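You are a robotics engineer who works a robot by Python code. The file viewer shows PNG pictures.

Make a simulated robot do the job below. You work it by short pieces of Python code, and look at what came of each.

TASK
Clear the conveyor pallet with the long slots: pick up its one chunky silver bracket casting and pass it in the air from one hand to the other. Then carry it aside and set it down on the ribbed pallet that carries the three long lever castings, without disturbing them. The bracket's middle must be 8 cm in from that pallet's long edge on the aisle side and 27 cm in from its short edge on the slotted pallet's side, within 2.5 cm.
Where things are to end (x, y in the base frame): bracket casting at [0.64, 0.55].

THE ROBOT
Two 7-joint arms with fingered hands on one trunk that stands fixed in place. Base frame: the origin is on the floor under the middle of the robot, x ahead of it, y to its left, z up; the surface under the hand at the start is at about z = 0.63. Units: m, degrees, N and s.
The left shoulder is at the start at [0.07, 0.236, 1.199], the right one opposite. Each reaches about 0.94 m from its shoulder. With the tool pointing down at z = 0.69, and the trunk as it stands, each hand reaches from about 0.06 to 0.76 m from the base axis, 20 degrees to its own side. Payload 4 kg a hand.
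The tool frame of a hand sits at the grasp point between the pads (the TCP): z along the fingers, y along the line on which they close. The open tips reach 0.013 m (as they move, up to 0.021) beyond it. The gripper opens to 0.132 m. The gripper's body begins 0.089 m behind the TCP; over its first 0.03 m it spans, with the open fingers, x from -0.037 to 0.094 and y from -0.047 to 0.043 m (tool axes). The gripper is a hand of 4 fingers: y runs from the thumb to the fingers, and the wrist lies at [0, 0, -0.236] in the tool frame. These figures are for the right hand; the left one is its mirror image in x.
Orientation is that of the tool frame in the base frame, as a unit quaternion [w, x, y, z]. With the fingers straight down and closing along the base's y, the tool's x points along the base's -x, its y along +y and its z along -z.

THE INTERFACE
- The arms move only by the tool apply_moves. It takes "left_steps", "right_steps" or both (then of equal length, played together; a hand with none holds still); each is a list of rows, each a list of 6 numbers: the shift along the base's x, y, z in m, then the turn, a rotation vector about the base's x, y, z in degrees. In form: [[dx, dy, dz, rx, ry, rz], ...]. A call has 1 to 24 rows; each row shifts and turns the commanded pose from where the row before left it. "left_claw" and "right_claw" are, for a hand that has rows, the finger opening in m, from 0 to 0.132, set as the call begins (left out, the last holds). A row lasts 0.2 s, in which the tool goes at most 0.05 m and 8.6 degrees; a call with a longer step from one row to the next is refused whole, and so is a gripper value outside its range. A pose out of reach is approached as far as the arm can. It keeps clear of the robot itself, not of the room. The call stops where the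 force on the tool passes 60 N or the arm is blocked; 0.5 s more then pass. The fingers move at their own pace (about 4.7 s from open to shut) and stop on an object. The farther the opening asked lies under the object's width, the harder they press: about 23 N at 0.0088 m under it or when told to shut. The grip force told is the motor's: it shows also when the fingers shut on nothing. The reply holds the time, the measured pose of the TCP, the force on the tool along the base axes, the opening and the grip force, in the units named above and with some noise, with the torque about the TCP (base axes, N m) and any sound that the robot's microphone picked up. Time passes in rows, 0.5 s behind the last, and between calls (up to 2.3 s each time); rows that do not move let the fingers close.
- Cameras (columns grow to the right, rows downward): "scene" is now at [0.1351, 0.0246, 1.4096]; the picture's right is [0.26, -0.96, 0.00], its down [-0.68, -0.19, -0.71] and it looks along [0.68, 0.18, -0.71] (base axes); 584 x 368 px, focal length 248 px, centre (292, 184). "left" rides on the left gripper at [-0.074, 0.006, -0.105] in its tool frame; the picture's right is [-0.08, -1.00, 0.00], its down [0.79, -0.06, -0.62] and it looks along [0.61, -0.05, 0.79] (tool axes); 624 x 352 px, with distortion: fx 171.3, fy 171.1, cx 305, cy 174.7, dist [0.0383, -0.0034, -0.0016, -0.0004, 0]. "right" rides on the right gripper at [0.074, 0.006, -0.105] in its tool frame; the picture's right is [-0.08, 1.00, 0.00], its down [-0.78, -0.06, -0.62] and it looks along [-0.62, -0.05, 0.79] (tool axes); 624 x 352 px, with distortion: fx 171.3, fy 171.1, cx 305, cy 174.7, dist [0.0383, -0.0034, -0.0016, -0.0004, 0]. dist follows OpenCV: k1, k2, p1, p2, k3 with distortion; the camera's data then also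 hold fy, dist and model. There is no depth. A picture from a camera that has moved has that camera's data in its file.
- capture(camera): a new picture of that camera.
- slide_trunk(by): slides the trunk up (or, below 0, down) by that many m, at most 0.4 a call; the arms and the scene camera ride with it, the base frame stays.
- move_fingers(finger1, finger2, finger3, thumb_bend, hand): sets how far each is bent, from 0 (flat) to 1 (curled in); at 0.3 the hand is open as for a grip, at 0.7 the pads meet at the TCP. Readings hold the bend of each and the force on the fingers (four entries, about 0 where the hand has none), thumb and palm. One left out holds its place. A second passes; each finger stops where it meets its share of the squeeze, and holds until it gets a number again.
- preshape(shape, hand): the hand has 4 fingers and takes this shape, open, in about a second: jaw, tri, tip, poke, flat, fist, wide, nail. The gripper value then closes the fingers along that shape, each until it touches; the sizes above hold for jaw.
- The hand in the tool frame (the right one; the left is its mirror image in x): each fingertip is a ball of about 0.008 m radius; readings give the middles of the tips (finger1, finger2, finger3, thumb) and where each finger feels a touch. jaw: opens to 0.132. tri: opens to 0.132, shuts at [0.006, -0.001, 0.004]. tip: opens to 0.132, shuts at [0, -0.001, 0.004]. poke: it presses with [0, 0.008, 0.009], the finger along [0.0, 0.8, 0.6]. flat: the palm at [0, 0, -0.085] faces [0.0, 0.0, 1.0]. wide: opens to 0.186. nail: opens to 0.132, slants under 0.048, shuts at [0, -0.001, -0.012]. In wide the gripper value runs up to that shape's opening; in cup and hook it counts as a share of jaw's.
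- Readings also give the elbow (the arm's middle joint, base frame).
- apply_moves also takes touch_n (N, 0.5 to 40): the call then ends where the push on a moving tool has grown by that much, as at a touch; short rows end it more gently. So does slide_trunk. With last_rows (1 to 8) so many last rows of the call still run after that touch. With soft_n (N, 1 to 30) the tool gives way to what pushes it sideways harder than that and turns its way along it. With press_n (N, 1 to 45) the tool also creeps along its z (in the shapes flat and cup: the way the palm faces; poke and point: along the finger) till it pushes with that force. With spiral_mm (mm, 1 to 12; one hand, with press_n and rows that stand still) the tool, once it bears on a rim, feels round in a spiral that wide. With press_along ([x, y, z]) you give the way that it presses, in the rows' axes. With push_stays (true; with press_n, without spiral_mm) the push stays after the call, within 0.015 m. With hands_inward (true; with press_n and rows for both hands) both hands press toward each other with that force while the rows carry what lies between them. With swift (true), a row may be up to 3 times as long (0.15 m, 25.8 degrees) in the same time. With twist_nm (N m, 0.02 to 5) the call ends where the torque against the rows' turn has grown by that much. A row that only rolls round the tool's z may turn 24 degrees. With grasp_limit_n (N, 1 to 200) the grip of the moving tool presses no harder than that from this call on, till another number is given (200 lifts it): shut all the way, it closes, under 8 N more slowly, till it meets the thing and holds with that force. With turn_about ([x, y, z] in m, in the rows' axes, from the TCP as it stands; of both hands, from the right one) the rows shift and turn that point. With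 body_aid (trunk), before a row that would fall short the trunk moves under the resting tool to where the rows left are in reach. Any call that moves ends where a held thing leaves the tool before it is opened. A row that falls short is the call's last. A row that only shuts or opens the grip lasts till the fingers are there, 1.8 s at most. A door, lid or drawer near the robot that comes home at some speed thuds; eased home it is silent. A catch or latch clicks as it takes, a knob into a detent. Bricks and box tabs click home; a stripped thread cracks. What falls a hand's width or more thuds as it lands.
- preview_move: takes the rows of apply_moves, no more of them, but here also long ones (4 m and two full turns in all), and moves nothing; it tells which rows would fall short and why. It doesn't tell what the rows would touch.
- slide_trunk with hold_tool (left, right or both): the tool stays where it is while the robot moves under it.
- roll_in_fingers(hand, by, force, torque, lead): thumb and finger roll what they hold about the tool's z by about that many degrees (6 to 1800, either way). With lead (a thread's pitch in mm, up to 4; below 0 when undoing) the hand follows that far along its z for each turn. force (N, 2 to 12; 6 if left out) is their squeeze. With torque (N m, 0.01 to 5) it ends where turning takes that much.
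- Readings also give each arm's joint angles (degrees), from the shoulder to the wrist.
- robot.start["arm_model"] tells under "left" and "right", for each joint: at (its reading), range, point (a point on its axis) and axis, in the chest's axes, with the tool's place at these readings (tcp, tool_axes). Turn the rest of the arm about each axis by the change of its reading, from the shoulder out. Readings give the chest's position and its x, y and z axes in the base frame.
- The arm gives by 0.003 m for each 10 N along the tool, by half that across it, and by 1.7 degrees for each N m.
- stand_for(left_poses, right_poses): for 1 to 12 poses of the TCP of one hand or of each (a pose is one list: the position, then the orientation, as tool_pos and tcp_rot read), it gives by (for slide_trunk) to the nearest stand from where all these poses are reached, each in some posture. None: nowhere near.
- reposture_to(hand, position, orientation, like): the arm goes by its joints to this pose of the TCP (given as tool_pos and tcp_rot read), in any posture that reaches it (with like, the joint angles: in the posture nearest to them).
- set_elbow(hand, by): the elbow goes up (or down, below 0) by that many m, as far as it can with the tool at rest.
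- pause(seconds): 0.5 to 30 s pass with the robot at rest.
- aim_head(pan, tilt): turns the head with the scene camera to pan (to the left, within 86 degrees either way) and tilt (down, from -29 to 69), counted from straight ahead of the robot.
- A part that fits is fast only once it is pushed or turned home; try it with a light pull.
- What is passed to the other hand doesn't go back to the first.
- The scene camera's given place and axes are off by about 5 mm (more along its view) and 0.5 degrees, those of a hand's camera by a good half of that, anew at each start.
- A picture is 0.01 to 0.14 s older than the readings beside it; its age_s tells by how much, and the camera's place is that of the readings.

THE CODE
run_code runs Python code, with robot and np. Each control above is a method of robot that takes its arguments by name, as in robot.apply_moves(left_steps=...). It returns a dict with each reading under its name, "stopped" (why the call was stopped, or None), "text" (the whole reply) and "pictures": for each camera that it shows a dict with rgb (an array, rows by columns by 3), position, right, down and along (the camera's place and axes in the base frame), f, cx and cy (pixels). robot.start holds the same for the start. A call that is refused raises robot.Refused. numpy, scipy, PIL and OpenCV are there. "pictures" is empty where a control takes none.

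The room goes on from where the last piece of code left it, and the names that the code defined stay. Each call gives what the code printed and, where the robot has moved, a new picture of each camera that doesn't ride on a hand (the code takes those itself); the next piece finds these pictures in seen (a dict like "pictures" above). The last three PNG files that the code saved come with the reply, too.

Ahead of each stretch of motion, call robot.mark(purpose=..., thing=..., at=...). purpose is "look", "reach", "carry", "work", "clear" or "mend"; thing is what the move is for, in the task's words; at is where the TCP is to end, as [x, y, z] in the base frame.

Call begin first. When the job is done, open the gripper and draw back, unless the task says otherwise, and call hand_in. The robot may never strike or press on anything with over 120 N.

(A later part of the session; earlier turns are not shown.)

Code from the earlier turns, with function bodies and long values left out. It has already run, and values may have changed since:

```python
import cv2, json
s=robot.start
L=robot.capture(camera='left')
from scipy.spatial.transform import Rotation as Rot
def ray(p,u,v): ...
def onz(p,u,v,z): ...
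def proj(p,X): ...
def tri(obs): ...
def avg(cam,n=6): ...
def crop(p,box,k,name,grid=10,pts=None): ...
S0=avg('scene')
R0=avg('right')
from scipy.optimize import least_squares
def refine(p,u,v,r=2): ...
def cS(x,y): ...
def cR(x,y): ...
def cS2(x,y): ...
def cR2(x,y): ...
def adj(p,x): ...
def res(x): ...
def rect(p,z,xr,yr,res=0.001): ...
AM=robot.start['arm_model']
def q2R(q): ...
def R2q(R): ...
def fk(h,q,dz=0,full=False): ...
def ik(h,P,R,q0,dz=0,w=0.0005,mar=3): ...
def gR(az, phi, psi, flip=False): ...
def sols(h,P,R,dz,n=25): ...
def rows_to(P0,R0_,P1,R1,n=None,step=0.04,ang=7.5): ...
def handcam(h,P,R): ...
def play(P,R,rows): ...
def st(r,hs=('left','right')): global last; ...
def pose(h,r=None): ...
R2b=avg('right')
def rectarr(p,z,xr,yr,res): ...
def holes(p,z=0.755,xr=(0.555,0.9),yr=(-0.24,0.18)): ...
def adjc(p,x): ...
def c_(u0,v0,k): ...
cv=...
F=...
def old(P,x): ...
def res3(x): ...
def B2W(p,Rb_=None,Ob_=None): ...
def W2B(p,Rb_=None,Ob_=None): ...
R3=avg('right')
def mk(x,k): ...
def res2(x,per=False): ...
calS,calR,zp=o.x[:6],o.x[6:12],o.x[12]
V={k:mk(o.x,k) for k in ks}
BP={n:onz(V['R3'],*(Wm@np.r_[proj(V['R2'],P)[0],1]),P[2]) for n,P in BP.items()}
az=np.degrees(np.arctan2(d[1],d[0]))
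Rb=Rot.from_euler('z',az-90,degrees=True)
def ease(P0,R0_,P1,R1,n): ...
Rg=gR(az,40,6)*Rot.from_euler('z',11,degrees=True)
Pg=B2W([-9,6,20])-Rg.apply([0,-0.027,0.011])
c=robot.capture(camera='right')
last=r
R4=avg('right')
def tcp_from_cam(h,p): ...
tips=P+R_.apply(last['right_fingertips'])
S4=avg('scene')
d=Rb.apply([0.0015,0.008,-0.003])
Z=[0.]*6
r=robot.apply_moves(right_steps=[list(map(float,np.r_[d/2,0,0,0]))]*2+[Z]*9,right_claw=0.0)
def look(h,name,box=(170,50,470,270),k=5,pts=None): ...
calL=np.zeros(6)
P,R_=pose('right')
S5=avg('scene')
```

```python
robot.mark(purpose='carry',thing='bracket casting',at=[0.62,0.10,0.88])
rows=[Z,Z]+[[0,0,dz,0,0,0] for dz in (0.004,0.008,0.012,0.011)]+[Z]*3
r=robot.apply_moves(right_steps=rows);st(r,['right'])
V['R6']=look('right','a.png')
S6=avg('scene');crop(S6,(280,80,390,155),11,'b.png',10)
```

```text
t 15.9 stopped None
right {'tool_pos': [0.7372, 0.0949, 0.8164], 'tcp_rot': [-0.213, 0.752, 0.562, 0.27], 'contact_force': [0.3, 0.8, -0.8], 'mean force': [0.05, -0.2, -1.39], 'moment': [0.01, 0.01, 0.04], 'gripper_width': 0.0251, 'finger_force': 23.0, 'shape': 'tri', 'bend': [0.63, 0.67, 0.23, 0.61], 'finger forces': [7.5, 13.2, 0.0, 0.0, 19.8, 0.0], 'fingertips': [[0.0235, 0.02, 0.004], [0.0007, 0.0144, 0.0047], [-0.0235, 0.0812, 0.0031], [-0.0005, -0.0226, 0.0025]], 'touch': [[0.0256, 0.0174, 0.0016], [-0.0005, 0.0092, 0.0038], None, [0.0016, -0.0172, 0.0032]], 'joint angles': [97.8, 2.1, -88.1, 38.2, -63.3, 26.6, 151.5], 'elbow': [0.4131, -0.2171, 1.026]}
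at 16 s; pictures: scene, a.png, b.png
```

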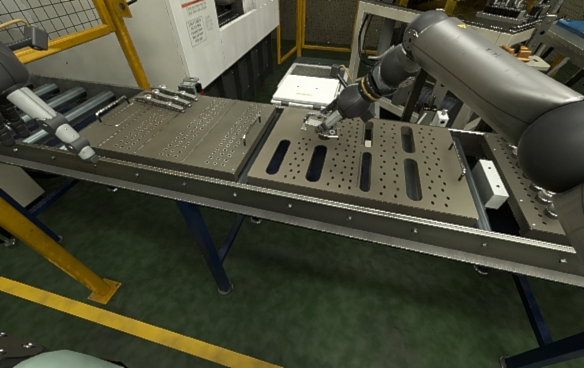

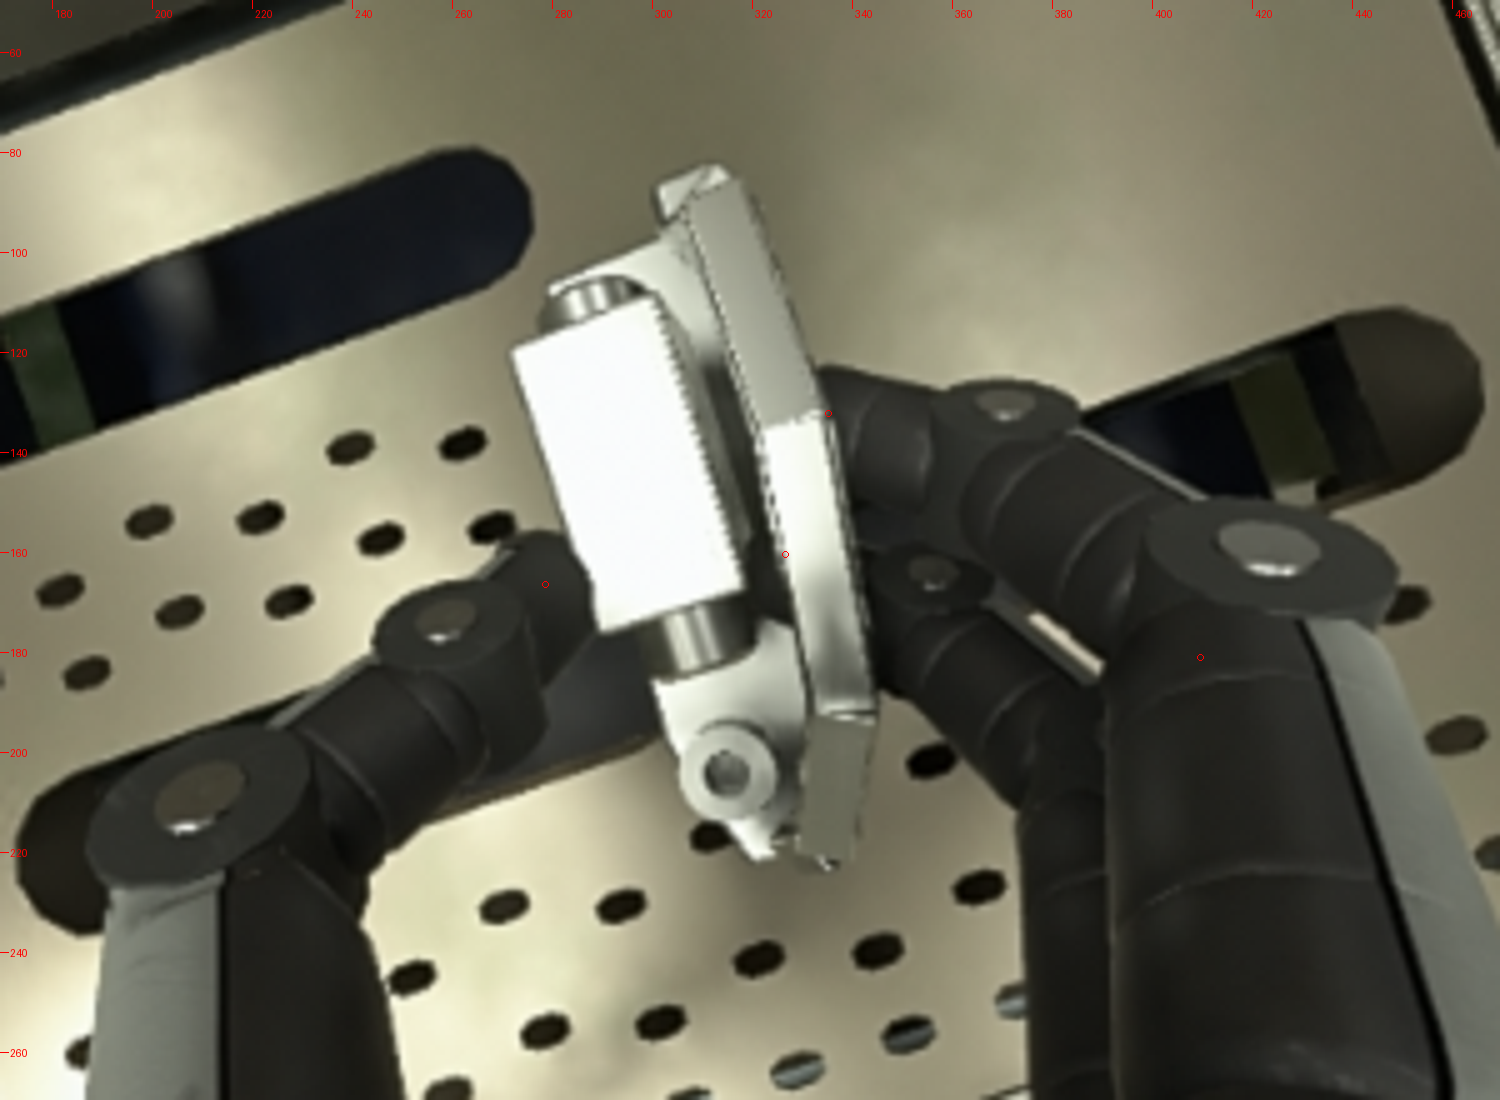

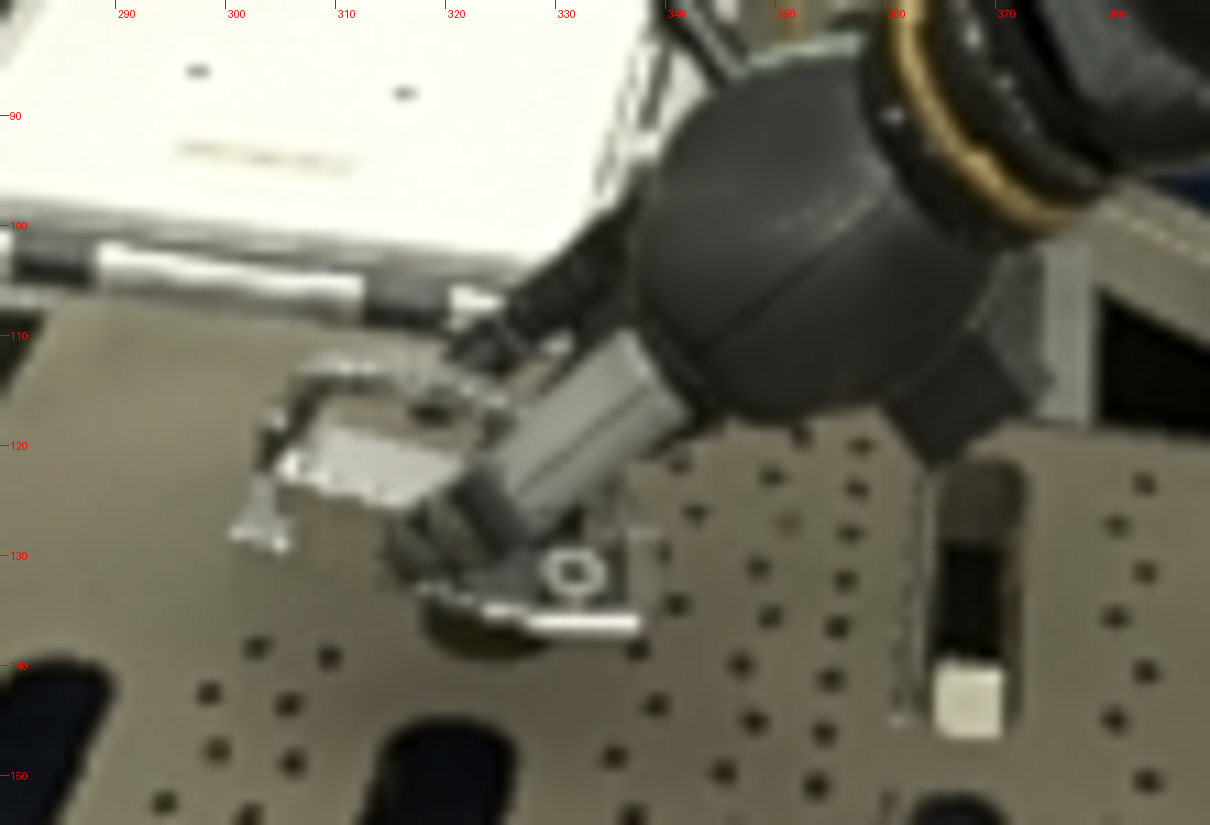

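```python
V['S6']=adjc(S6,calS)
cv.update({'R4':c_(170,50,5),'R6':c_(170,50,5),'S6':c_(280,80,11)})
add={'R4':dict(boss=(696,726),NR=(590,563),FR=(735,523),FL=(668,253),NL=(523,293),bTip=(712,827),Ai=(803,633),Ao=(858,637),Bi=(765,797),Bo=(814,808),Ci=(770,357),Co=(823,347),Di=(706,178),Do=(760,150),C=(796,352),D=(733,164),A=(830,635)),
'R6':dict(boss=(727,772),NR=(600,634),FR=(743,588),FL=(652,297),NL=(511,350),bTip=(757,859),Ai=(820,712),Ao=(876,717),Ci=(762,428),Co=(820,411),Di=(687,203),Do=(737,180),bNL=(548,288),C=(791,420),D=(712,191),A=(848,714)),
'R2':dict(Ci=(640,400),Co=(708,387),Di=(565,148),Do=(630,133)),
'S6':dict(boss=(573,572),bTip=(637,622),bNL=(236,533))}
for k,dd in add.items():
    for n,xy in dd.items(): F.setdefault(n,{})[k]=xy
names=list(F)
def T6(P,x): return Rot.from_rotvec(np.radians(x[3:6])).apply(P-[.735,.105,.78])+[.735,.105,.78]+x[:3]
def res4(x):
    r=[]
    for i,n in enumerate(names):
        P=x[12+3*i:15+3*i]
        for k,xy in F[n].items():
            Q=P if k[1]=='4' else T6(P,x[6:12]) if k[1]=='6' else old(P,x[3:6]) if k[1]=='2' else old(P,x[:3])
            r+=list(proj(V[k],Q)[0]-cv[k](*xy))
    return np.r_[r,x[3]/.001,(x[4]-.002)/.001]
x0=np.r_[.0325,.066,0,0,.002,0,0,0,.035,0,-15,0,np.ravel([BP.get(n,BP.get(n[0])) for n in names])]
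o4=least_squares(res4,x0,x_scale=np.r_[.001,.001,1,.001,.001,1,[.001]*3,[1]*3,[.001]*3*len(names)],loss='soft_l1',f_scale=.5)
print(o4.x[:12],o4.fun.std())
BP={n:o4.x[12+3*i:15+3*i] for i,n in enumerate(names)}
d=(BP['NL']-BP['NR'])+(BP['FL']-BP['FR'])+(BP['bNL']-BP['bKink']);az=np.degrees(np.arctan2(d[1],d[0]));print('az',az)
Rb=Rot.from_euler('z',az-90,degrees=True);Ob=np.r_[BP['NR'][:2],zp]
BM={n:W2B(BP[n]) for n in names}
for n in names: print(n,BM[n].round(1))
Rb6=Rot.from_rotvec(np.radians(o4.x[9:12]))*Rb;Ob6=T6(Ob,o4.x[6:12])
P,R_=pose('right')
RbT=R_.inv()*Rb6;ObT=R_.inv().apply(Ob6-P)
print('tips',W2B(last['right_fingertips'],RbT,ObT).round(1));print('touch',W2B([t for t in last['right_touch'] if t],RbT,ObT).round(1))
print('tool axes in bracket frame\n',RbT.inv().as_matrix().T,'\ncam',W2B([[0.074,0.006,-0.105],[0.094,0,-0.089],[0,0,-0.236]],RbT,ObT))
S=avg('scene');crop(S,(280,20,440,160),8,'a.png',20);crop(S0,(0,60,180,260),6,'b.png',20);crop(S0,(290,0,430,180),6,'c.png',20)
```

```text
[ 0.0335  0.0666 -0.5914  0.0005  0.0024  0.2041  0.0026 -0.0009  0.0379  5.4456 -8.956   3.33  ] 0.36449297863617713
az 82.63926624809447
boss [  9.2 -28.1  13.8]
NR [ 0.   0.  30.5]
FR [22.   0.8 30.4]
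FL [20.8 42.3 30.6]
NL [-1.1 42.4 28.8]
bNL [ 0.6 57.8  4. ]
bTip [  7.8 -46.6   4.2]
bKink [ -1.8 -22.7   5.3]
bBlk [-0.5 -0.1  6.8]
Ai [ 27.9 -17.   39.8]
Ao [ 34.9 -19.2  39.4]
Bi [ 18.4 -40.5  20.4]
Bo [ 25.3 -43.8  20.3]
A [ 31.4 -18.   39.5]
C [34.4 18.9 44.6]
D [32.4 49.5 37.4]
ear [27.4 57.8 21.4]
Ci [30.9 19.2 43.5]
Co [38.  18.8 44.4]
Di [28.8 50.  34.5]
Do [35.9 49.1 39. ]
tips [[ 39.2  20.3  29.2]
 [ 28.    3.4  17.3]
 [ 86.3 -31.6  -3.2]
 [ -8.1   9.3  23.5]]
touch [[37.2 21.2 32.7]
 [22.6  3.1 18.1]
 [-2.4 10.2 23.3]]
tool axes in bracket frame
 [[ 0.2565  0.8091  0.5287]
 [ 0.9665 -0.2177 -0.1357]
 [ 0.0053  0.5459 -0.8379]] 
cam [[  38.0554    4.6879  149.1233]
 [  37.4697   30.9099  147.1069]
 [  12.588  -125.3883  220.5698]]
at 16 s; pictures: a.png, b.png, c.png
```

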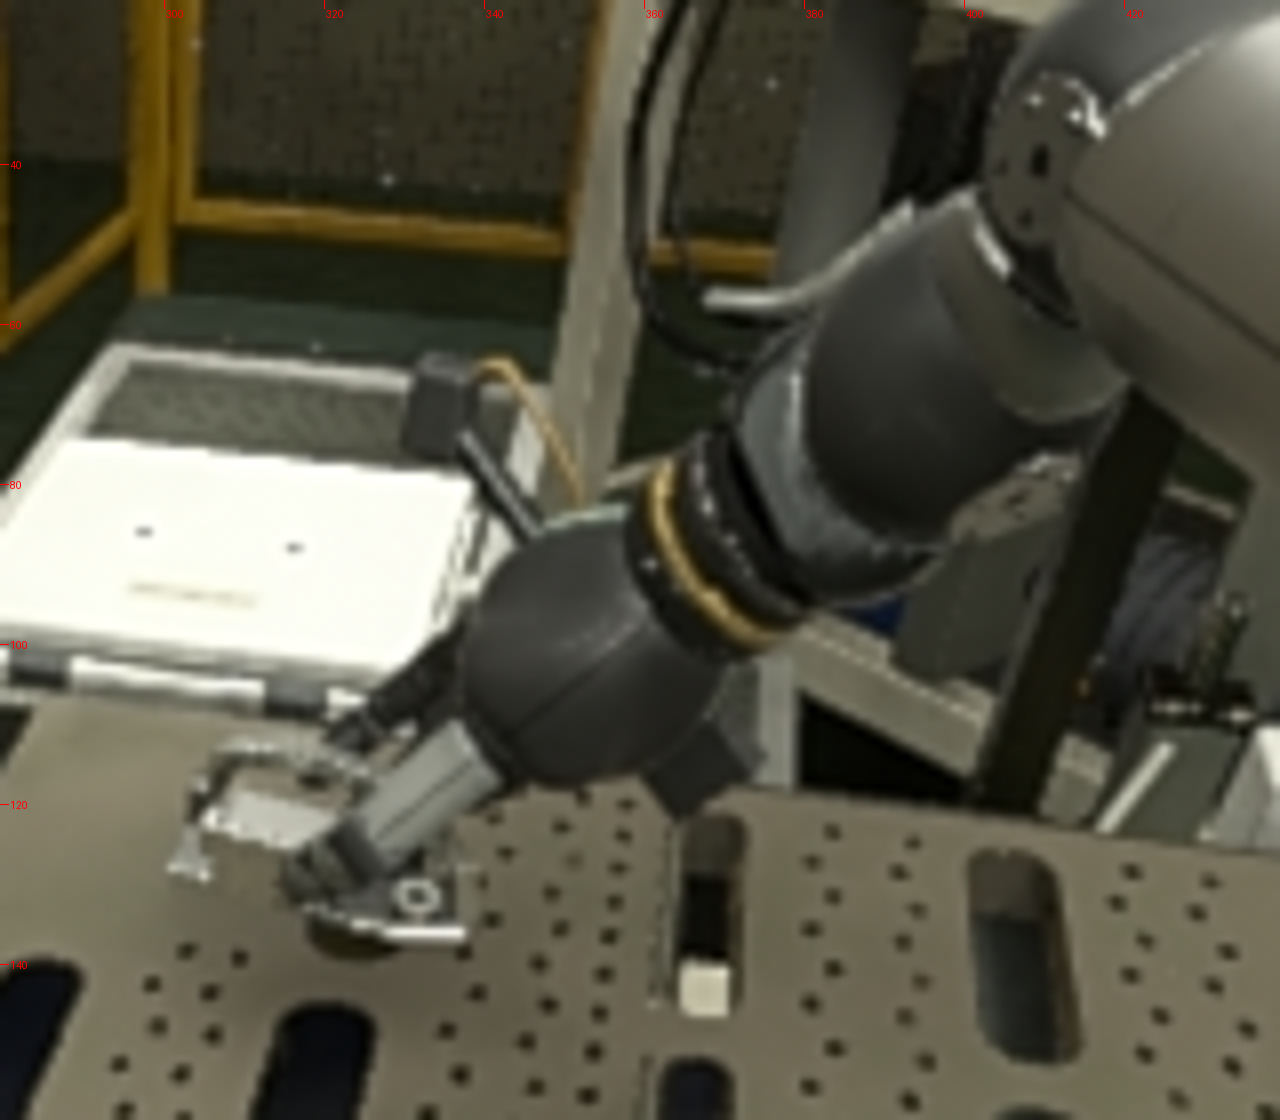

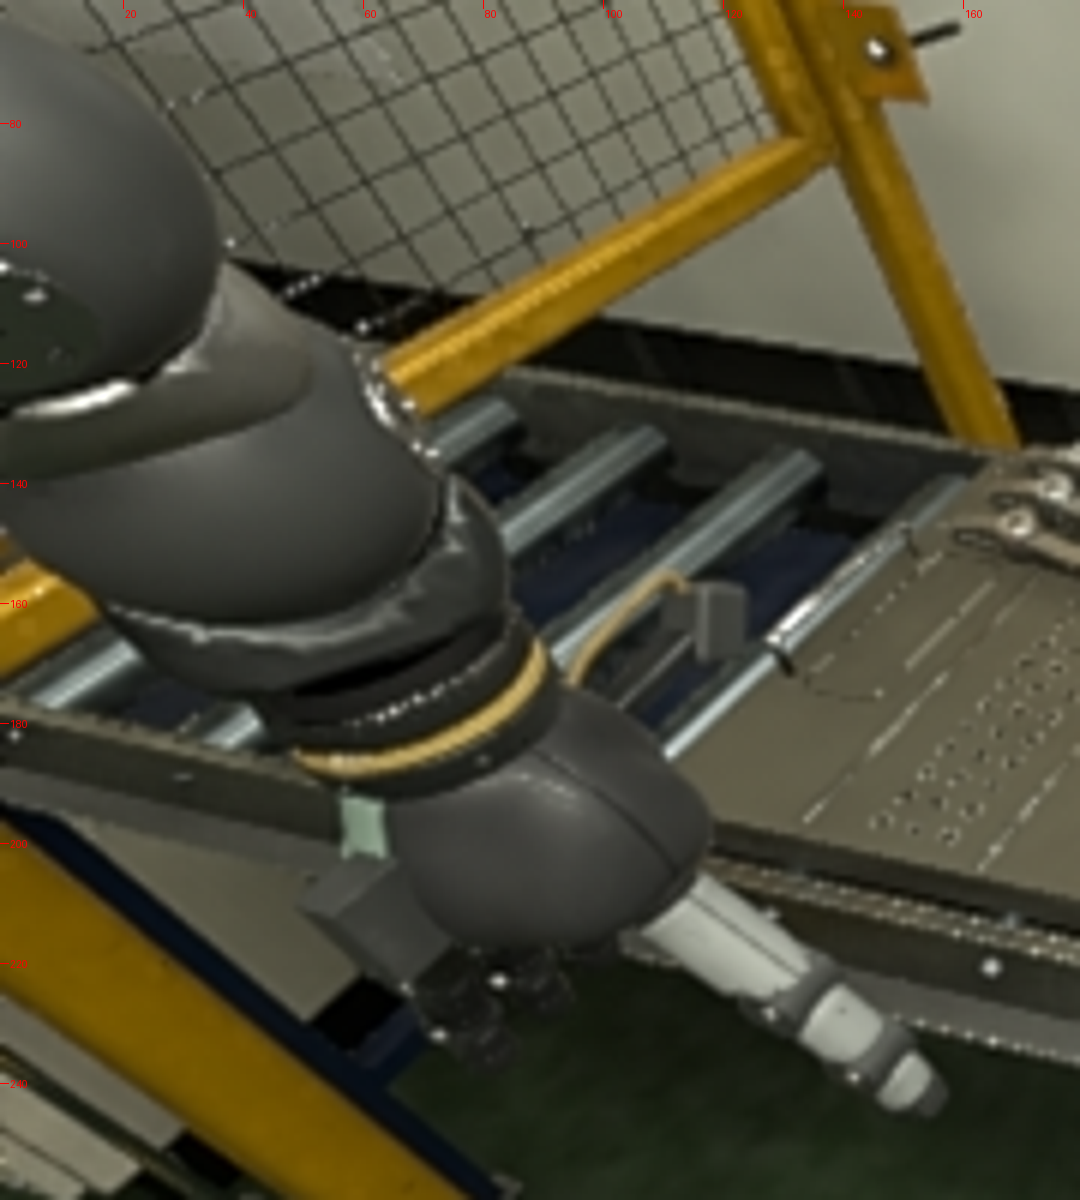

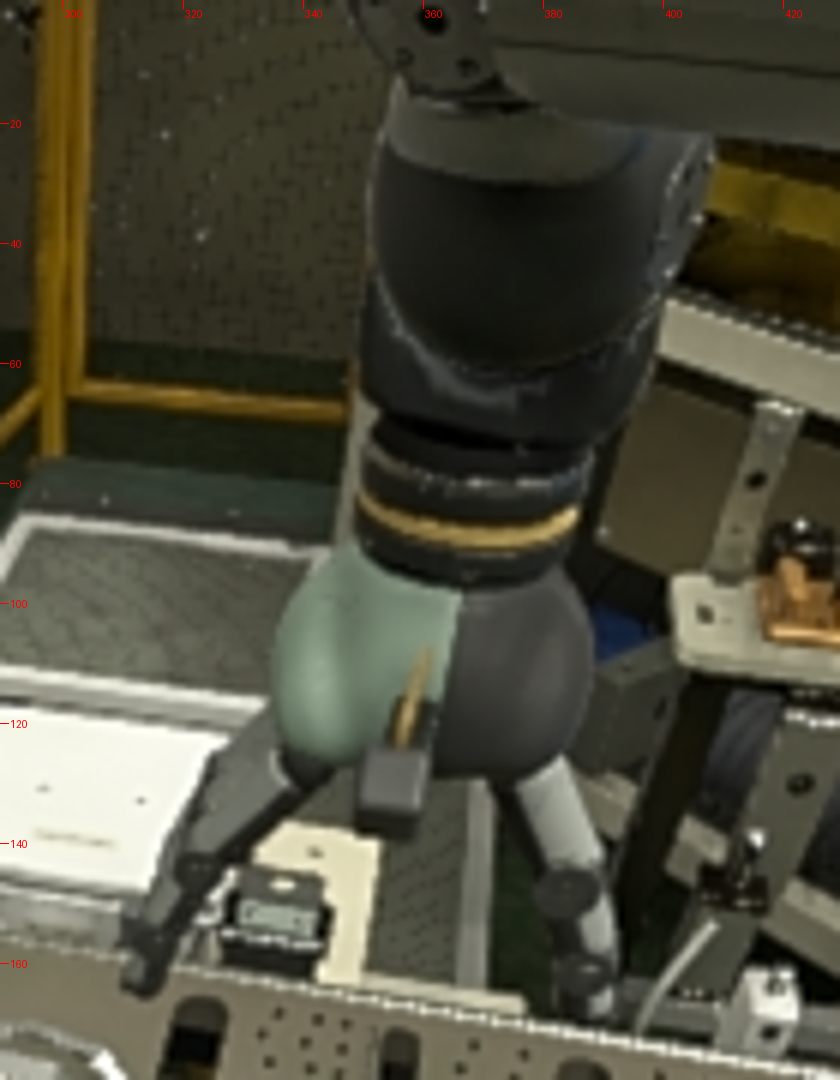

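```python
cT=adjc(handcam('right',np.zeros(3),Rot.identity()),calR)
def onx(xy,x):
    o_,d=ray(cT,*cv['R6'](*xy));return ((o_+d*(x-o_[0])/d[0])*1000).round(1)
print('R6 f1',onx((1005,405),.032),onx((1270,548),.034),'th',onx((445,620),.01),onx((200,795),.012))
print('R4 f1',onx((1205,403),.032),onx((1480,578),.034),'th',onx((297,630),.01),onx((70,845),.012))
for xy,x in (((1103,322),.032),((1160,413),.034),((500,447),.01),((485,537),.012)):
    o_,d=ray(cT,xy[0]/2.5-.5,xy[1]/2.5-.5);print('open',((o_+d*(x-o_[0])/d[0])*1000).round(1))
def intool(p,P,R_,mir=False):
    q=dict(p);q['position']=R_.inv().apply(p['position']-P)
    for k in ('right','down','along'): q[k]=R_.inv().apply(p[k])
    if mir:
        for k in ('position','right','down','along'): q[k]=q[k]*[-1,1,1]
    return q
a=intool(adjc(S,calS),*pose('right'));b=intool(V['S0'],*pose('left',s),True);c=intool(V['S0'],*pose('right',s))
ca,cb,cc=c_(280,20,8),c_(0,60,6),c_(290,0,6)
def ony(p,uv,y):
    o_,d=ray(p,*uv);return ((o_+d*(y-o_[1])/d[1])*1000).round(1)
for xy in ((640,765),(683,818),(762,757),(722,703)): print('box',ony(a,ca(*xy),0))
print('boxc',tri([(a,*ca(712,770)),(b,*cb(365,925))]))
for xy in ((402,445),(415,360),(472,358),(460,460),(500,362)): print('cam',ony(a,ca(*xy),0.006))
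print('camc',tri([(a,*ca(438,408)),(b,*cb(712,618)),(c,*cc(392,790))]))
```

```text
R6 f1 [ 32.   35.5 -15.3] [ 34.   45.5 -48.6] th [ 10.  -32.2 -18.6] [ 12.  -49.8 -47.9]
R4 f1 [ 32.   54.8 -18.9] [ 34.   56.5 -54. ] th [ 10.  -51.3 -18.7] [ 12.  -59.8 -53.3]
open [ 32.   68.9 -19.8]
open [ 34.   56.1 -53.7]
open [ 10.  -69.9 -19.8]
open [ 12.  -56.2 -51. ]
box [ -37.3    0.  -106.1]
box [ -58.5    0.  -106.8]
box [ -55.8    0.  -138.6]
box [ -35.7    0.  -138.6]
boxc (array([-0.0493, -0.0099, -0.1282]), [0.0007, 0.0007])
cam [  82.4    6.  -104.1]
cam [  97.4    6.  -123.3]
cam [  86.6    6.  -137.3]
cam [  67.6    6.  -115.9]
cam [  80.4    6.  -143.2]
camc (array([ 0.0837,  0.0028, -0.1213]), [0.001, 0.0014, 0.0007])
at 16 s; pictures: none, as the robot has not moved
```

```python
def finger(x,t,sg=1):
    T=[8,20,45,74,101]
    tip=[x,sg*t,np.interp(t,T,[4,4,4,5,-11])]
    dip=[x,sg*np.interp(t,T,[25,35,54,69,84]),np.interp(t,T,[-14,-16,-19,-20,-30])]
    pip=[x,sg*np.interp(t,T,[42,47,58,57,62]),np.interp(t,T,[-46,-48,-54,-54,-58])]
    return [(tip,dip,8.5),(dip,pip,10.5),(pip,[x,sg*28,-92],12)]
def handmodel(h,t):
    C={'f1':finger(23,t[0]),'f2':finger(0,t[1]),'f3':finger(-23,t[2]),'th':finger(0,t[3],-1),
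       'body':[([0,0,-114],[0,0,-115],45),([0,0,-150],[0,0,-180],42),([0,0,-200],[0,0,-250],55)],
       'box':[([-47,-10,-116],[-47,10,-116],15),([-47,-10,-129],[-47,10,-129],15)],
       'cam':[([83,5,-120],[83,5,-121],21),([70,5,-118],[35,5,-120],5),([80,5,-143],[35,5,-140],4)]}
    out={}
    for k,cs in C.items():
        a=np.concatenate([np.c_[np.linspace(p,q,12),np.full(12,r_)] for p,q,r_ in cs])
        if h=='left': a[:,0]*=-1
        out[k]=a
    return out
def place(m,P,R_): return {k:np.c_[R_.apply(a[:,:3])+P,a[:,3]] for k,a in m.items()}
def clear(A,B,n=4):
    o=[]
    for k,a in A.items():
        for j,b in B.items():
            o.append((round(float((np.linalg.norm(a[:,None,:3]-b[None,:,:3],axis=2)-a[:,None,3]-b[None,:,3]).min()),1),k,j))
    return sorted(o)[:n]
RH=place(handmodel('right',[20,14,80,23]),W2B([0,0,0],RbT,ObT),RbT.inv())
RHo=place(handmodel('right',[48,48,100,48]),W2B([0,0,0],RbT,ObT),RbT.inv())
def lgrasp(lam,psi,yaw,f2=(-8,31,22),t2=25):
    R_=gR(90,-lam,psi,True)*Rot.from_euler('z',-yaw,degrees=True)
    return np.array(f2)-R_.apply([0,t2,4.5]),R_
for lam,psi,yaw in ((25,0,11),(25,10,11),(25,15,11),(30,0,11),(30,10,11),(30,15,11),(35,0,11),(35,10,11),(35,10,6),(40,0,11),(40,10,11)):
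    P,R_=lgrasp(lam,psi,yaw)
    LH=place(handmodel('left',[25,25,90,25]),P,R_)
    print(lam,psi,yaw,(P+R_.apply([[-23,27,4.5],[0,-24,3]])).round().ravel(),'minz',round(min((a[:,2]-a[:,3]).min() for a in LH.values()),1))
    print('   ',clear(LH,RH),clear(LH,RHo,2),clear({k:LH[k] for k in ('box','body')},RH,2))
```

```text
25 0 11 [-14.  51.  13.  40.  40.  19.] minz 4.4
    [(3.6, 'f2', 'th'), (5.7, 'th', 'f1'), (10.0, 'box', 'cam'), (12.9, 'f3', 'th')] [(1.4, 'f3', 'th'), (9.3, 'f2', 'th')] [(10.0, 'box', 'cam'), (27.2, 'body', 'cam')]
25 10 11 [-13.  51.  12.  40.  40.  28.] minz 3.8
    [(3.2, 'th', 'f1'), (3.6, 'f2', 'th'), (15.5, 'box', 'cam'), (17.9, 'f3', 'th')] [(3.9, 'f3', 'th'), (7.5, 'f2', 'th')] [(15.5, 'box', 'cam'), (32.4, 'body', 'cam')]
25 15 11 [-12.  51.  11.  39.  40.  32.] minz 3.6
    [(3.2, 'th', 'f1'), (3.6, 'f2', 'th'), (20.5, 'f3', 'th'), (22.0, 'box', 'cam')] [(5.5, 'f3', 'th'), (6.4, 'f2', 'th')] [(22.0, 'box', 'cam'), (36.7, 'body', 'cam')]
30 0 11 [-14.  50.  11.  40.  40.  19.] minz 2.6
    [(3.6, 'f2', 'th'), (5.7, 'th', 'f1'), (15.6, 'f3', 'th'), (20.6, 'box', 'cam')] [(4.4, 'f3', 'th'), (9.8, 'f2', 'th')] [(20.6, 'box', 'cam'), (37.2, 'body', 'cam')]
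30 10 11 [-12.  50.  10.  40.  40.  27.] minz 2.0
    [(2.9, 'th', 'f1'), (3.6, 'f2', 'th'), (20.4, 'f3', 'th'), (23.3, 'th', 'f2')] [(6.2, 'f3', 'th'), (8.4, 'f2', 'th')] [(25.0, 'box', 'cam'), (41.4, 'body', 'cam')]
30 15 11 [-11.  50.  10.  39.  40.  31.] minz 1.9
    [(2.8, 'th', 'f1'), (3.6, 'f2', 'th'), (22.9, 'f3', 'th'), (24.3, 'th', 'f2')] [(7.5, 'f3', 'th'), (7.6, 'f2', 'th')] [(30.4, 'box', 'cam'), (45.1, 'body', 'cam')]
35 0 11 [-14.  49.   9.  40.  40.  18.] minz 1.0
    [(3.7, 'f2', 'th'), (5.7, 'th', 'f1'), (18.5, 'f3', 'th'), (22.0, 'th', 'f2')] [(6.3, 'f3', 'th'), (10.3, 'f2', 'th')] [(31.5, 'box', 'cam'), (47.2, 'body', 'cam')]
35 10 11 [-12.  49.   8.  40.  40.  26.] minz 0.4
    [(2.6, 'th', 'f1'), (3.7, 'f2', 'th'), (22.8, 'f3', 'th'), (22.9, 'th', 'f2')] [(8.8, 'f3', 'th'), (9.1, 'f2', 'th')] [(35.0, 'box', 'cam'), (50.6, 'body', 'cam')]
35 10 6 [-10.  50.   8.  40.  36.  29.] minz 0.6
    [(-1.1, 'th', 'f1'), (3.7, 'f2', 'th'), (20.4, 'th', 'f2'), (24.7, 'f1', 'th')] [(9.4, 'f2', 'th'), (11.6, 'f3', 'th')] [(33.6, 'box', 'cam'), (48.5, 'body', 'cam')]
40 0 11 [-14.  48.   8.  40.  39.  17.] minz -0.6
    [(3.7, 'f2', 'th'), (5.7, 'th', 'f1'), (21.4, 'f3', 'th'), (21.6, 'th', 'f2')] [(8.1, 'f3', 'th'), (10.6, 'f2', 'th')] [(42.4, 'box', 'cam'), (57.1, 'body', 'cam')]
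40 10 11 [-12.  48.   7.  40.  39.  26.] minz -1.2
    [(2.3, 'th', 'f1'), (3.7, 'f2', 'th'), (22.3, 'th', 'f2'), (24.0, 'f1', 'th')] [(9.7, 'f2', 'th'), (11.0, 'f3', 'th')] [(45.2, 'box', 'cam'), (59.7, 'body', 'cam')]
at 16 s; pictures: none, as the robot has not moved
```

```python
PLb,RLb=lgrasp(28,5,9,f2=(-8,33,22.5),t2=23)
print(PLb,(PLb+RLb.apply([[-23,20,4.5],[0,-24,3]])).round(1))
RbH=Rot.from_euler('z',-4,degrees=True);ObH=np.array([0.61,0.13,0.87])
RrH=RbH*RbT.inv();PrH=ObH-RrH.apply(ObT)
RlH=RbH*RLb;PlH=B2W(PLb,RbH,ObH);PlP=PlH-0.065*RlH.apply([0,0,1])
print(PrH,PlH,PlP)
print(ik('right',PrH,RrH,np.array(last['right_joint angles']),-.22))
q=np.array(last['left_joint angles'])
lrows=ease(*pose('left'),PlP,RlH,16);rrows=ease(*pose('right'),PrH,RrH,12)+[Z]*4
for (P,R_),(P2,R2_) in zip(play(*pose('left'),lrows),play(*pose('right'),rrows)):
    q,e,a=ik('left',P,R_,q,-.22)
    print(P,q.round(),round(e,4),clear(place(handmodel('left',[60,60,101,60]),P*1000,R_),place(handmodel('right',[20,14,80,23]),P2*1000,R2_),1))
print(robot.preview_move(left_steps=lrows+ease(PlP,RlH,PlH,RlH,4),right_steps=rrows+[Z]*4)['text'])
```

```text
[14.4313 38.2895 26.7553] [[-7.7 53.5 11.6]
 [38.4 40.2 24.4]]
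[0.624  0.1325 0.8928] [0.6271 0.1672 0.8968] [0.6242 0.198  0.9539]
(array([104.3   ,   2.9677, -78.8053,  55.3712, -78.1687,  21.4795, 169.    ]), np.float64(4.1915591046959177e-07), np.float64(0.00023980954694260355))
[0.339  0.4404 0.9667] [  12.  143.    1.  115.  -79.   55. -153.] 0.0 [(441.8, 'th', 'th')]
[0.3594 0.4231 0.9658] [   7.  143.    5.  112.  -78.   57. -144.] 0.0 [(399.9, 'th', 'th')]
[0.3797 0.4058 0.9649] [   2.  143.    9.  109.  -78.   59. -136.] 0.0 [(358.8, 'th', 'th')]
[0.4001 0.3885 0.964 ] [  -3.  143.   12.  106.  -77.   60. -128.] 0.0 [(318.6, 'th', 'th')]
[0.4205 0.3712 0.9631] [  -7.  144.   16.  103.  -76.   62. -120.] 0.0 [(279.7, 'th', 'th')]
[0.4409 0.3538 0.9622] [ -12.  144.   20.   99.  -76.   63. -112.] 0.0 [(242.3, 'th', 'th')]
[0.4612 0.3365 0.9613] [ -16.  144.   23.   96.  -75.   64. -104.] 0.0 [(206.9, 'th', 'th')]
[0.4816 0.3192 0.9603] [-21. 144.  27.  92. -75.  65. -97.] 0.0 [(174.2, 'th', 'th')]
[0.502  0.3019 0.9594] [-25. 144.  32.  89. -75.  64. -89.] 0.0 [(145.3, 'th', 'th')]
[0.5223 0.2846 0.9585] [-29. 144.  37.  85. -75.  64. -82.] 0.0 [(119.8, 'th', 'th')]
[0.5427 0.2673 0.9576] [-34. 144.  43.  81. -77.  62. -75.] 0.0 [(102.5, 'th', 'th')]
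[0.5631 0.2499 0.9567] [-40. 144.  51.  77. -80.  59. -70.] 0.0 [(90.5, 'th', 'f1')]
[0.5835 0.2326 0.9558] [-45. 144.  57.  74. -81.  56. -62.] 0.0006 [(76.7, 'th', 'f1')]
[0.6038 0.2153 0.9548] [-49. 144.  64.  71. -81.  52. -54.] 0.0016 [(67.7, 'th', 'f1')]
[0.6174 0.2038 0.9542] [-53. 144.  69.  70. -81.  49. -49.] 0.0025 [(61.1, 'f2', 'th')]
[0.6242 0.198  0.9539] [-54. 144.  71.  69. -81.  47. -46.] 0.003 [(52.0, 'f2', 'th')]
left hand would fall short: row 16 (row 16: joint 2, 5 at its end (1 is at the shoulder); short by 0.01 m and 2.0 degrees; another posture of the arm reaches the last pose; with body_aid the robot looks for a place from which the rows are in reach)
left fingertips at the last pose, as now bent (base frame): [[0.553, 0.179, 0.882], [0.554, 0.159, 0.893], [0.556, 0.139, 0.903], [0.704, 0.17, 0.895]]
right fingertips at the last pose, as now bent (base frame): [[0.65, 0.147, 0.899], [0.637, 0.131, 0.887], [0.693, 0.093, 0.867], [0.602, 0.14, 0.894]]
at 16 s; pictures: scene
```

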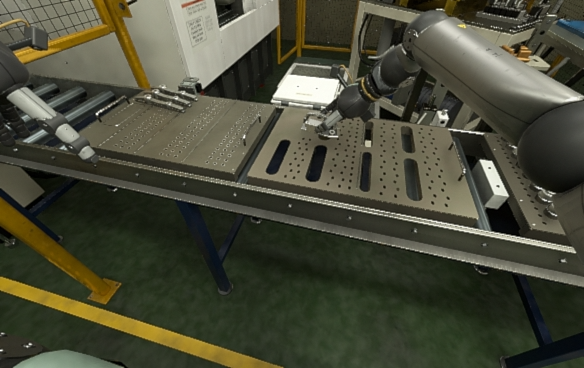

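```python
def ikm(h,P,R,q0,dz):
    rg=np.array(AM[h]['range']);lo,hi=rg[:,0]+1,rg[:,1]-1
    q0=np.clip(q0,lo+.01,hi-.01);Rm=R.as_matrix()
    def f(q):
        p,r=fk(h,q,dz)
        return np.r_[(p-P)*100,np.degrees(cv2.Rodrigues(r@Rm.T)[0].ravel())*.3,(q-q0)*.002,np.clip(15-np.minimum(q-lo,hi-q),0,None)*.004]
    o=least_squares(f,q0,bounds=(lo,hi),max_nfev=25)
    return o.x,np.linalg.norm(o.fun[:6])/100,np.minimum(o.x-rg[:,0],rg[:,1]-o.x).min()
def follow(h,q,A,B_,n=4,dz=-.22):
    for P,R_ in play(*A,rows_to(*A,*B_,n=n)): q,e,m=ikm(h,P,R_,q,dz)
    return q,e,m
def HO(x,y,z,a):
    RbH=Rot.from_euler('z',a-90,degrees=True);ObH=np.array([x,y,z])
    RrH=RbH*RbT.inv();return (ObH-RrH.apply(ObT),RrH),(B2W(PLb,RbH,ObH),RbH*RLb)
for cfg in ((.62,.14,.84,100),(.62,.14,.84,115),(.66,.12,.84,100),(.68,.12,.84,90),(.62,.18,.84,100),(.58,.18,.84,110),(.66,.18,.84,90),(.62,.1,.84,120)):
    Rr_,Ll_=HO(*cfg)
    qr,er,mr=follow('right',np.array(last['right_joint angles']),pose('right'),Rr_,2)
    ql,el,ml=follow('left',np.array(last['left_joint angles']),pose('left'),Ll_,6)
    PlP=Ll_[0]-0.065*Ll_[1].apply([0,0,1])
    t=robot.preview_move(left_steps=ease(*pose('left'),PlP,Ll_[1],18)+ease(PlP,Ll_[1],*Ll_,4),right_steps=ease(*pose('right'),*Rr_,12)+[Z]*10)['text']
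    print(cfg,qr.round(),round(er,4),round(mr),ql.round(),round(el,4),round(ml),t.split('\n')[0][:130])
```

```text
(0.62, 0.14, 0.84, 100) [ 109.   -7. -101.   38.  -71.   48.  153.] 0.0 13 [-52. 139.  57.  88. -53.  39. -14.] 0.0 8 every row is in reach
(0.62, 0.14, 0.84, 115) [ 112.  -15. -128.   32.  -47.   77.  157.] 0.0 8 [-48. 136.  55.  98. -51.  29.   6.] 0.0 11 every row is in reach
(0.66, 0.12, 0.84, 100) [ 110.  -13. -123.   27.  -55.   69.  160.] 0.0 10 [-59. 146.  64.  76. -59.  39. -19.] 0.0 1 every row is in reach
(0.68, 0.12, 0.84, 90) [ 109.  -13. -118.   24.  -60.   61.  163.] 0.0 9 [-65. 146.  72.  69. -63.  39. -35.] 0.019 1 left hand would fall short: row 13, 14, 15, 16, 17 (row 13: joint 2, 5 at its end (1 is at the shoulder); short by 0.01 m and 2.0 
(0.62, 0.18, 0.84, 100) [ 110.  -15. -110.   31.  -64.   56.  159.] 0.0 8 [-51. 137.  56.  86. -56.  41. -19.] 0.0 10 every row is in reach
(0.58, 0.18, 0.84, 110) [ 111.  -13. -106.   38.  -68.   55.  150.] 0.0 10 [-39. 131.  47. 104. -49.  33.  -1.] 0.0 16 every row is in reach
(0.66, 0.18, 0.84, 90) [ 109.  -19. -118.   22.  -57.   60.  170.] 0.0001 2 [-64. 146.  69.  62. -74.  44. -47.] 0.0038 1 left hand would fall short: row 15, 16, 18 (row 15: joint 2, 5 at its end (1 is at the shoulder); short by 0.013 m and 3.0 degrees
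(0.62, 0.1, 0.84, 120) [ 113.  -11. -131.   35.  -47.   81.  150.] 0.0 12 [-48. 140.  58. 101. -50.  24.  17.] 0.0 7 every row is in reach
at 16 s; pictures: scene
```

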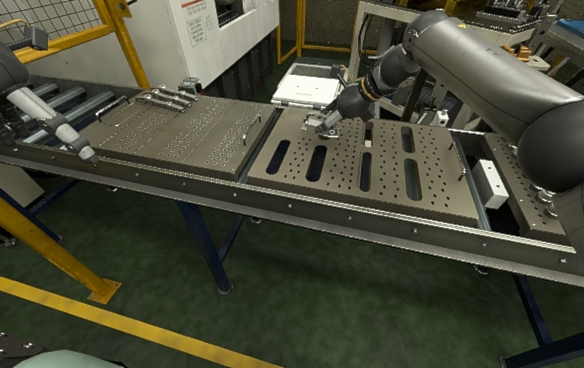

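```python
Rr_,Ll_=HO(.595,.15,.85,104)
PlP=Ll_[0]-0.06*Ll_[1].apply([0,0,1])
lrows=ease(*pose('left'),PlP,Ll_[1],17);rrows=ease(*pose('right'),*Rr_,11)+[Z]*6
print(robot.preview_move(left_steps=lrows+ease(PlP,Ll_[1],*Ll_,4),right_steps=rrows+[Z]*4)['text'])
MID=np.array([18,5.5,0.])
def goal(a,z=0.757):
    R_=Rot.from_euler('z',a-90,degrees=True);O=np.array([0.636,0.551,z])-R_.apply(MID/1000);return R_,O
RG,OG=goal(142);G=(B2W(PLb,RG,OG),RG*RLb)
ql,el,ml=follow('left',np.array(last['left_joint angles']),pose('left'),Ll_,6);print(ql.round(),el,ml)
print(follow('left',ql,Ll_,G,6),G[0])
back=Rr_[0]-0.1*Rr_[1].apply([0,0,1])
print(robot.preview_move(left_steps=rows_to(*pose('left'),*Ll_,n=10)+[Z]*2+rows_to(*Ll_,*G,n=10),right_steps=rows_to(*pose('right'),*Rr_,n=10)+rows_to(*Rr_,back,Rr_[1],n=2)+[Z]*10)['text'])
for (P,R_),(P2,R2_) in list(zip(play(*pose('left'),lrows),play(*pose('right'),rrows)))[9:]:
    print(P,clear(place(handmodel('left',[60,60,101,60]),P*1000,R_),place(handmodel('right',[20,14,80,23]),P2*1000,R2_),1))
rect(V['S0'],0.757,(0.5,0.95),(0.25,0.9),0.0006).save('a.png')
```

```text
every row is in reach
left fingertips at the last pose, as now bent (base frame): [[0.526, 0.178, 0.862], [0.533, 0.16, 0.873], [0.541, 0.141, 0.884], [0.672, 0.216, 0.875]]
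right fingertips at the last pose, as now bent (base frame): [[0.628, 0.178, 0.879], [0.621, 0.159, 0.867], [0.686, 0.14, 0.847], [0.584, 0.157, 0.873]]
[-47. 135.  55.  97. -53.  36.  -7.] 4.455819042189679e-06 12.13962553791228
(array([-44.7317, 113.1253,  36.2966,  71.341 , -56.699 ,  31.1759, -20.6553]), np.float64(2.821846140306539e-06), np.float64(21.26827618617466)) [0.608  0.5684 0.7838]
every row is in reach
left fingertips at the last pose, as now bent (base frame): [[0.556, 0.513, 0.769], [0.573, 0.503, 0.78], [0.591, 0.493, 0.791], [0.648, 0.633, 0.782]]
right fingertips at the last pose, as now bent (base frame): [[0.64, 0.125, 0.963], [0.633, 0.106, 0.95], [0.698, 0.088, 0.931], [0.596, 0.105, 0.957]]
[0.4879 0.3068 0.9441] [(133.9, 'th', 'cam')]
[0.5047 0.2918 0.9417] [(115.7, 'th', 'cam')]
[0.5214 0.2768 0.9393] [(101.9, 'th', 'f1')]
[0.5382 0.2618 0.9368] [(88.3, 'th', 'f1')]
[0.5549 0.2468 0.9344] [(76.6, 'th', 'f1')]
[0.5717 0.2318 0.932 ] [(67.1, 'th', 'f1')]
[0.5829 0.2219 0.9303] [(57.5, 'f2', 'th')]
[0.5884 0.2169 0.9295] [(48.3, 'f2', 'th')]
at 16 s; pictures: scene, a.png
```

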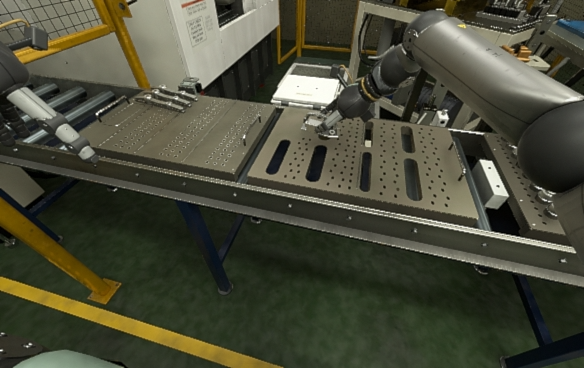

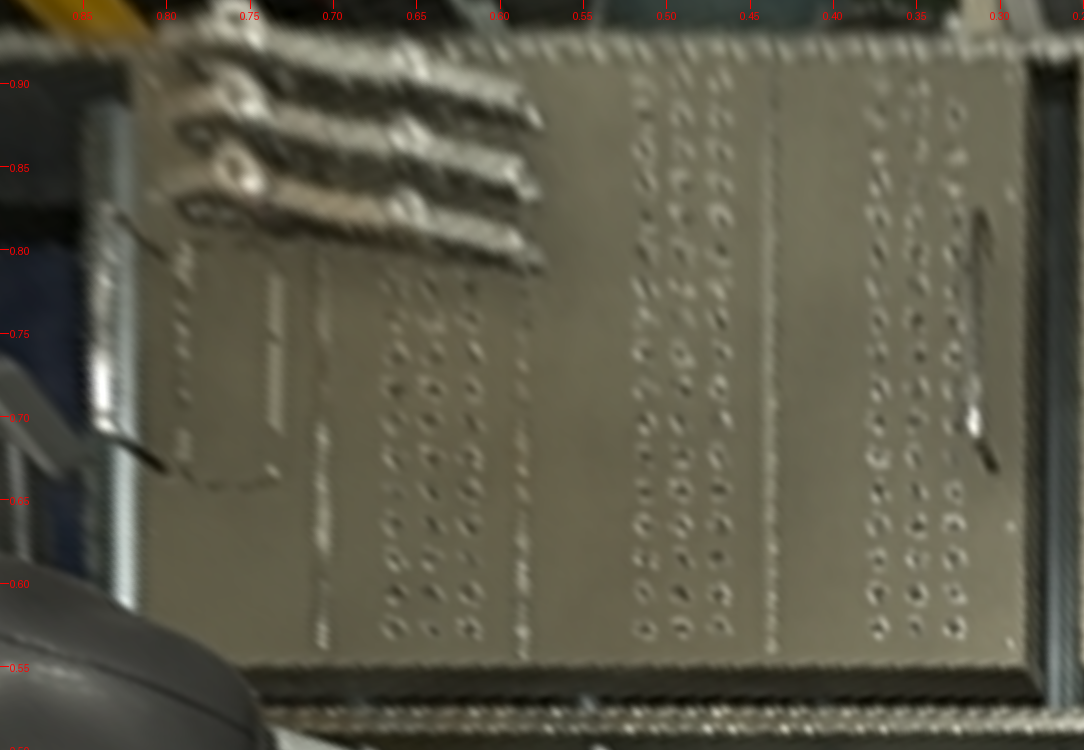

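```python
robot.mark(purpose='carry',thing='bracket casting',at=[float(v) for v in Rr_[0]])
r=robot.preshape(shape='tri',hand='left');last=r
lrows=ease(*pose('left'),PlP,Ll_[1],17);rrows=ease(*pose('right'),*Rr_,11)+[Z]*6
r=robot.apply_moves(left_steps=lrows,right_steps=rrows,left_claw=0.072);st(r)
V['R7']=look('right','a.png',box=(150,0,490,250),k=4)
L7=avg('left');crop(L7,(150,60,470,300),5,'b.png',20)
S7=avg('scene');V['S7']=adjc(S7,calS);crop(S7,(220,10,380,140),8,'c.png',20)
```

```text
t 21.3 stopped None
left {'tool_pos': [0.5888, 0.2152, 0.9317], 'tcp_rot': [0.13, 0.803, -0.544, 0.205], 'contact_force': [0.2, 0.2, -1.1], 'moment': [-0.01, 0.02, -0.03], 'gripper_width': 0.0714, 'finger_force': 0.0, 'shape': 'tri', 'bend': [0.48, 0.48, 0.0, 0.48], 'finger forces': [0.0, 0.1, 0.0, 0.0, 0.0, 0.0], 'fingertips': [[-0.0224, 0.0445, 0.0056], [0.0003, 0.0437, 0.0051], [0.0231, 0.1033, -0.0118], [0.0003, -0.0458, 0.0035]], 'joint angles': [-37.8, 134.9, 52.0, 94.6, -56.9, 43.2, -9.4], 'elbow': [0.2464, 0.4639, 1.175]}
right {'tool_pos': [0.6089, 0.156, 0.8734], 'tcp_rot': [-0.246, 0.684, 0.671, 0.149], 'contact_force': [0.3, 0.5, -1.8], 'moment': [-0.03, 0.0, 0.0], 'gripper_width': 0.025, 'finger_force': 22.9, 'shape': 'tri', 'bend': [0.63, 0.67, 0.23, 0.61], 'finger forces': [7.4, 13.5, 0.0, 0.0, 19.5, 0.0], 'fingertips': [[0.0235, 0.02, 0.004], [0.0007, 0.0144, 0.0047], [-0.0235, 0.0812, 0.0031], [-0.0005, -0.0226, 0.0025]], 'touch': [[0.0247, 0.0162, 0.0002], [-0.0013, 0.0084, 0.0053], None, [0.0024, -0.0168, 0.0032]], 'joint angles': [109.5, -5.0, -96.1, 44.7, -73.0, 44.6, 152.3], 'elbow': [0.3955, -0.1754, 1.0916]}
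at 21 s; pictures: scene, a.png, b.png, c.png
```

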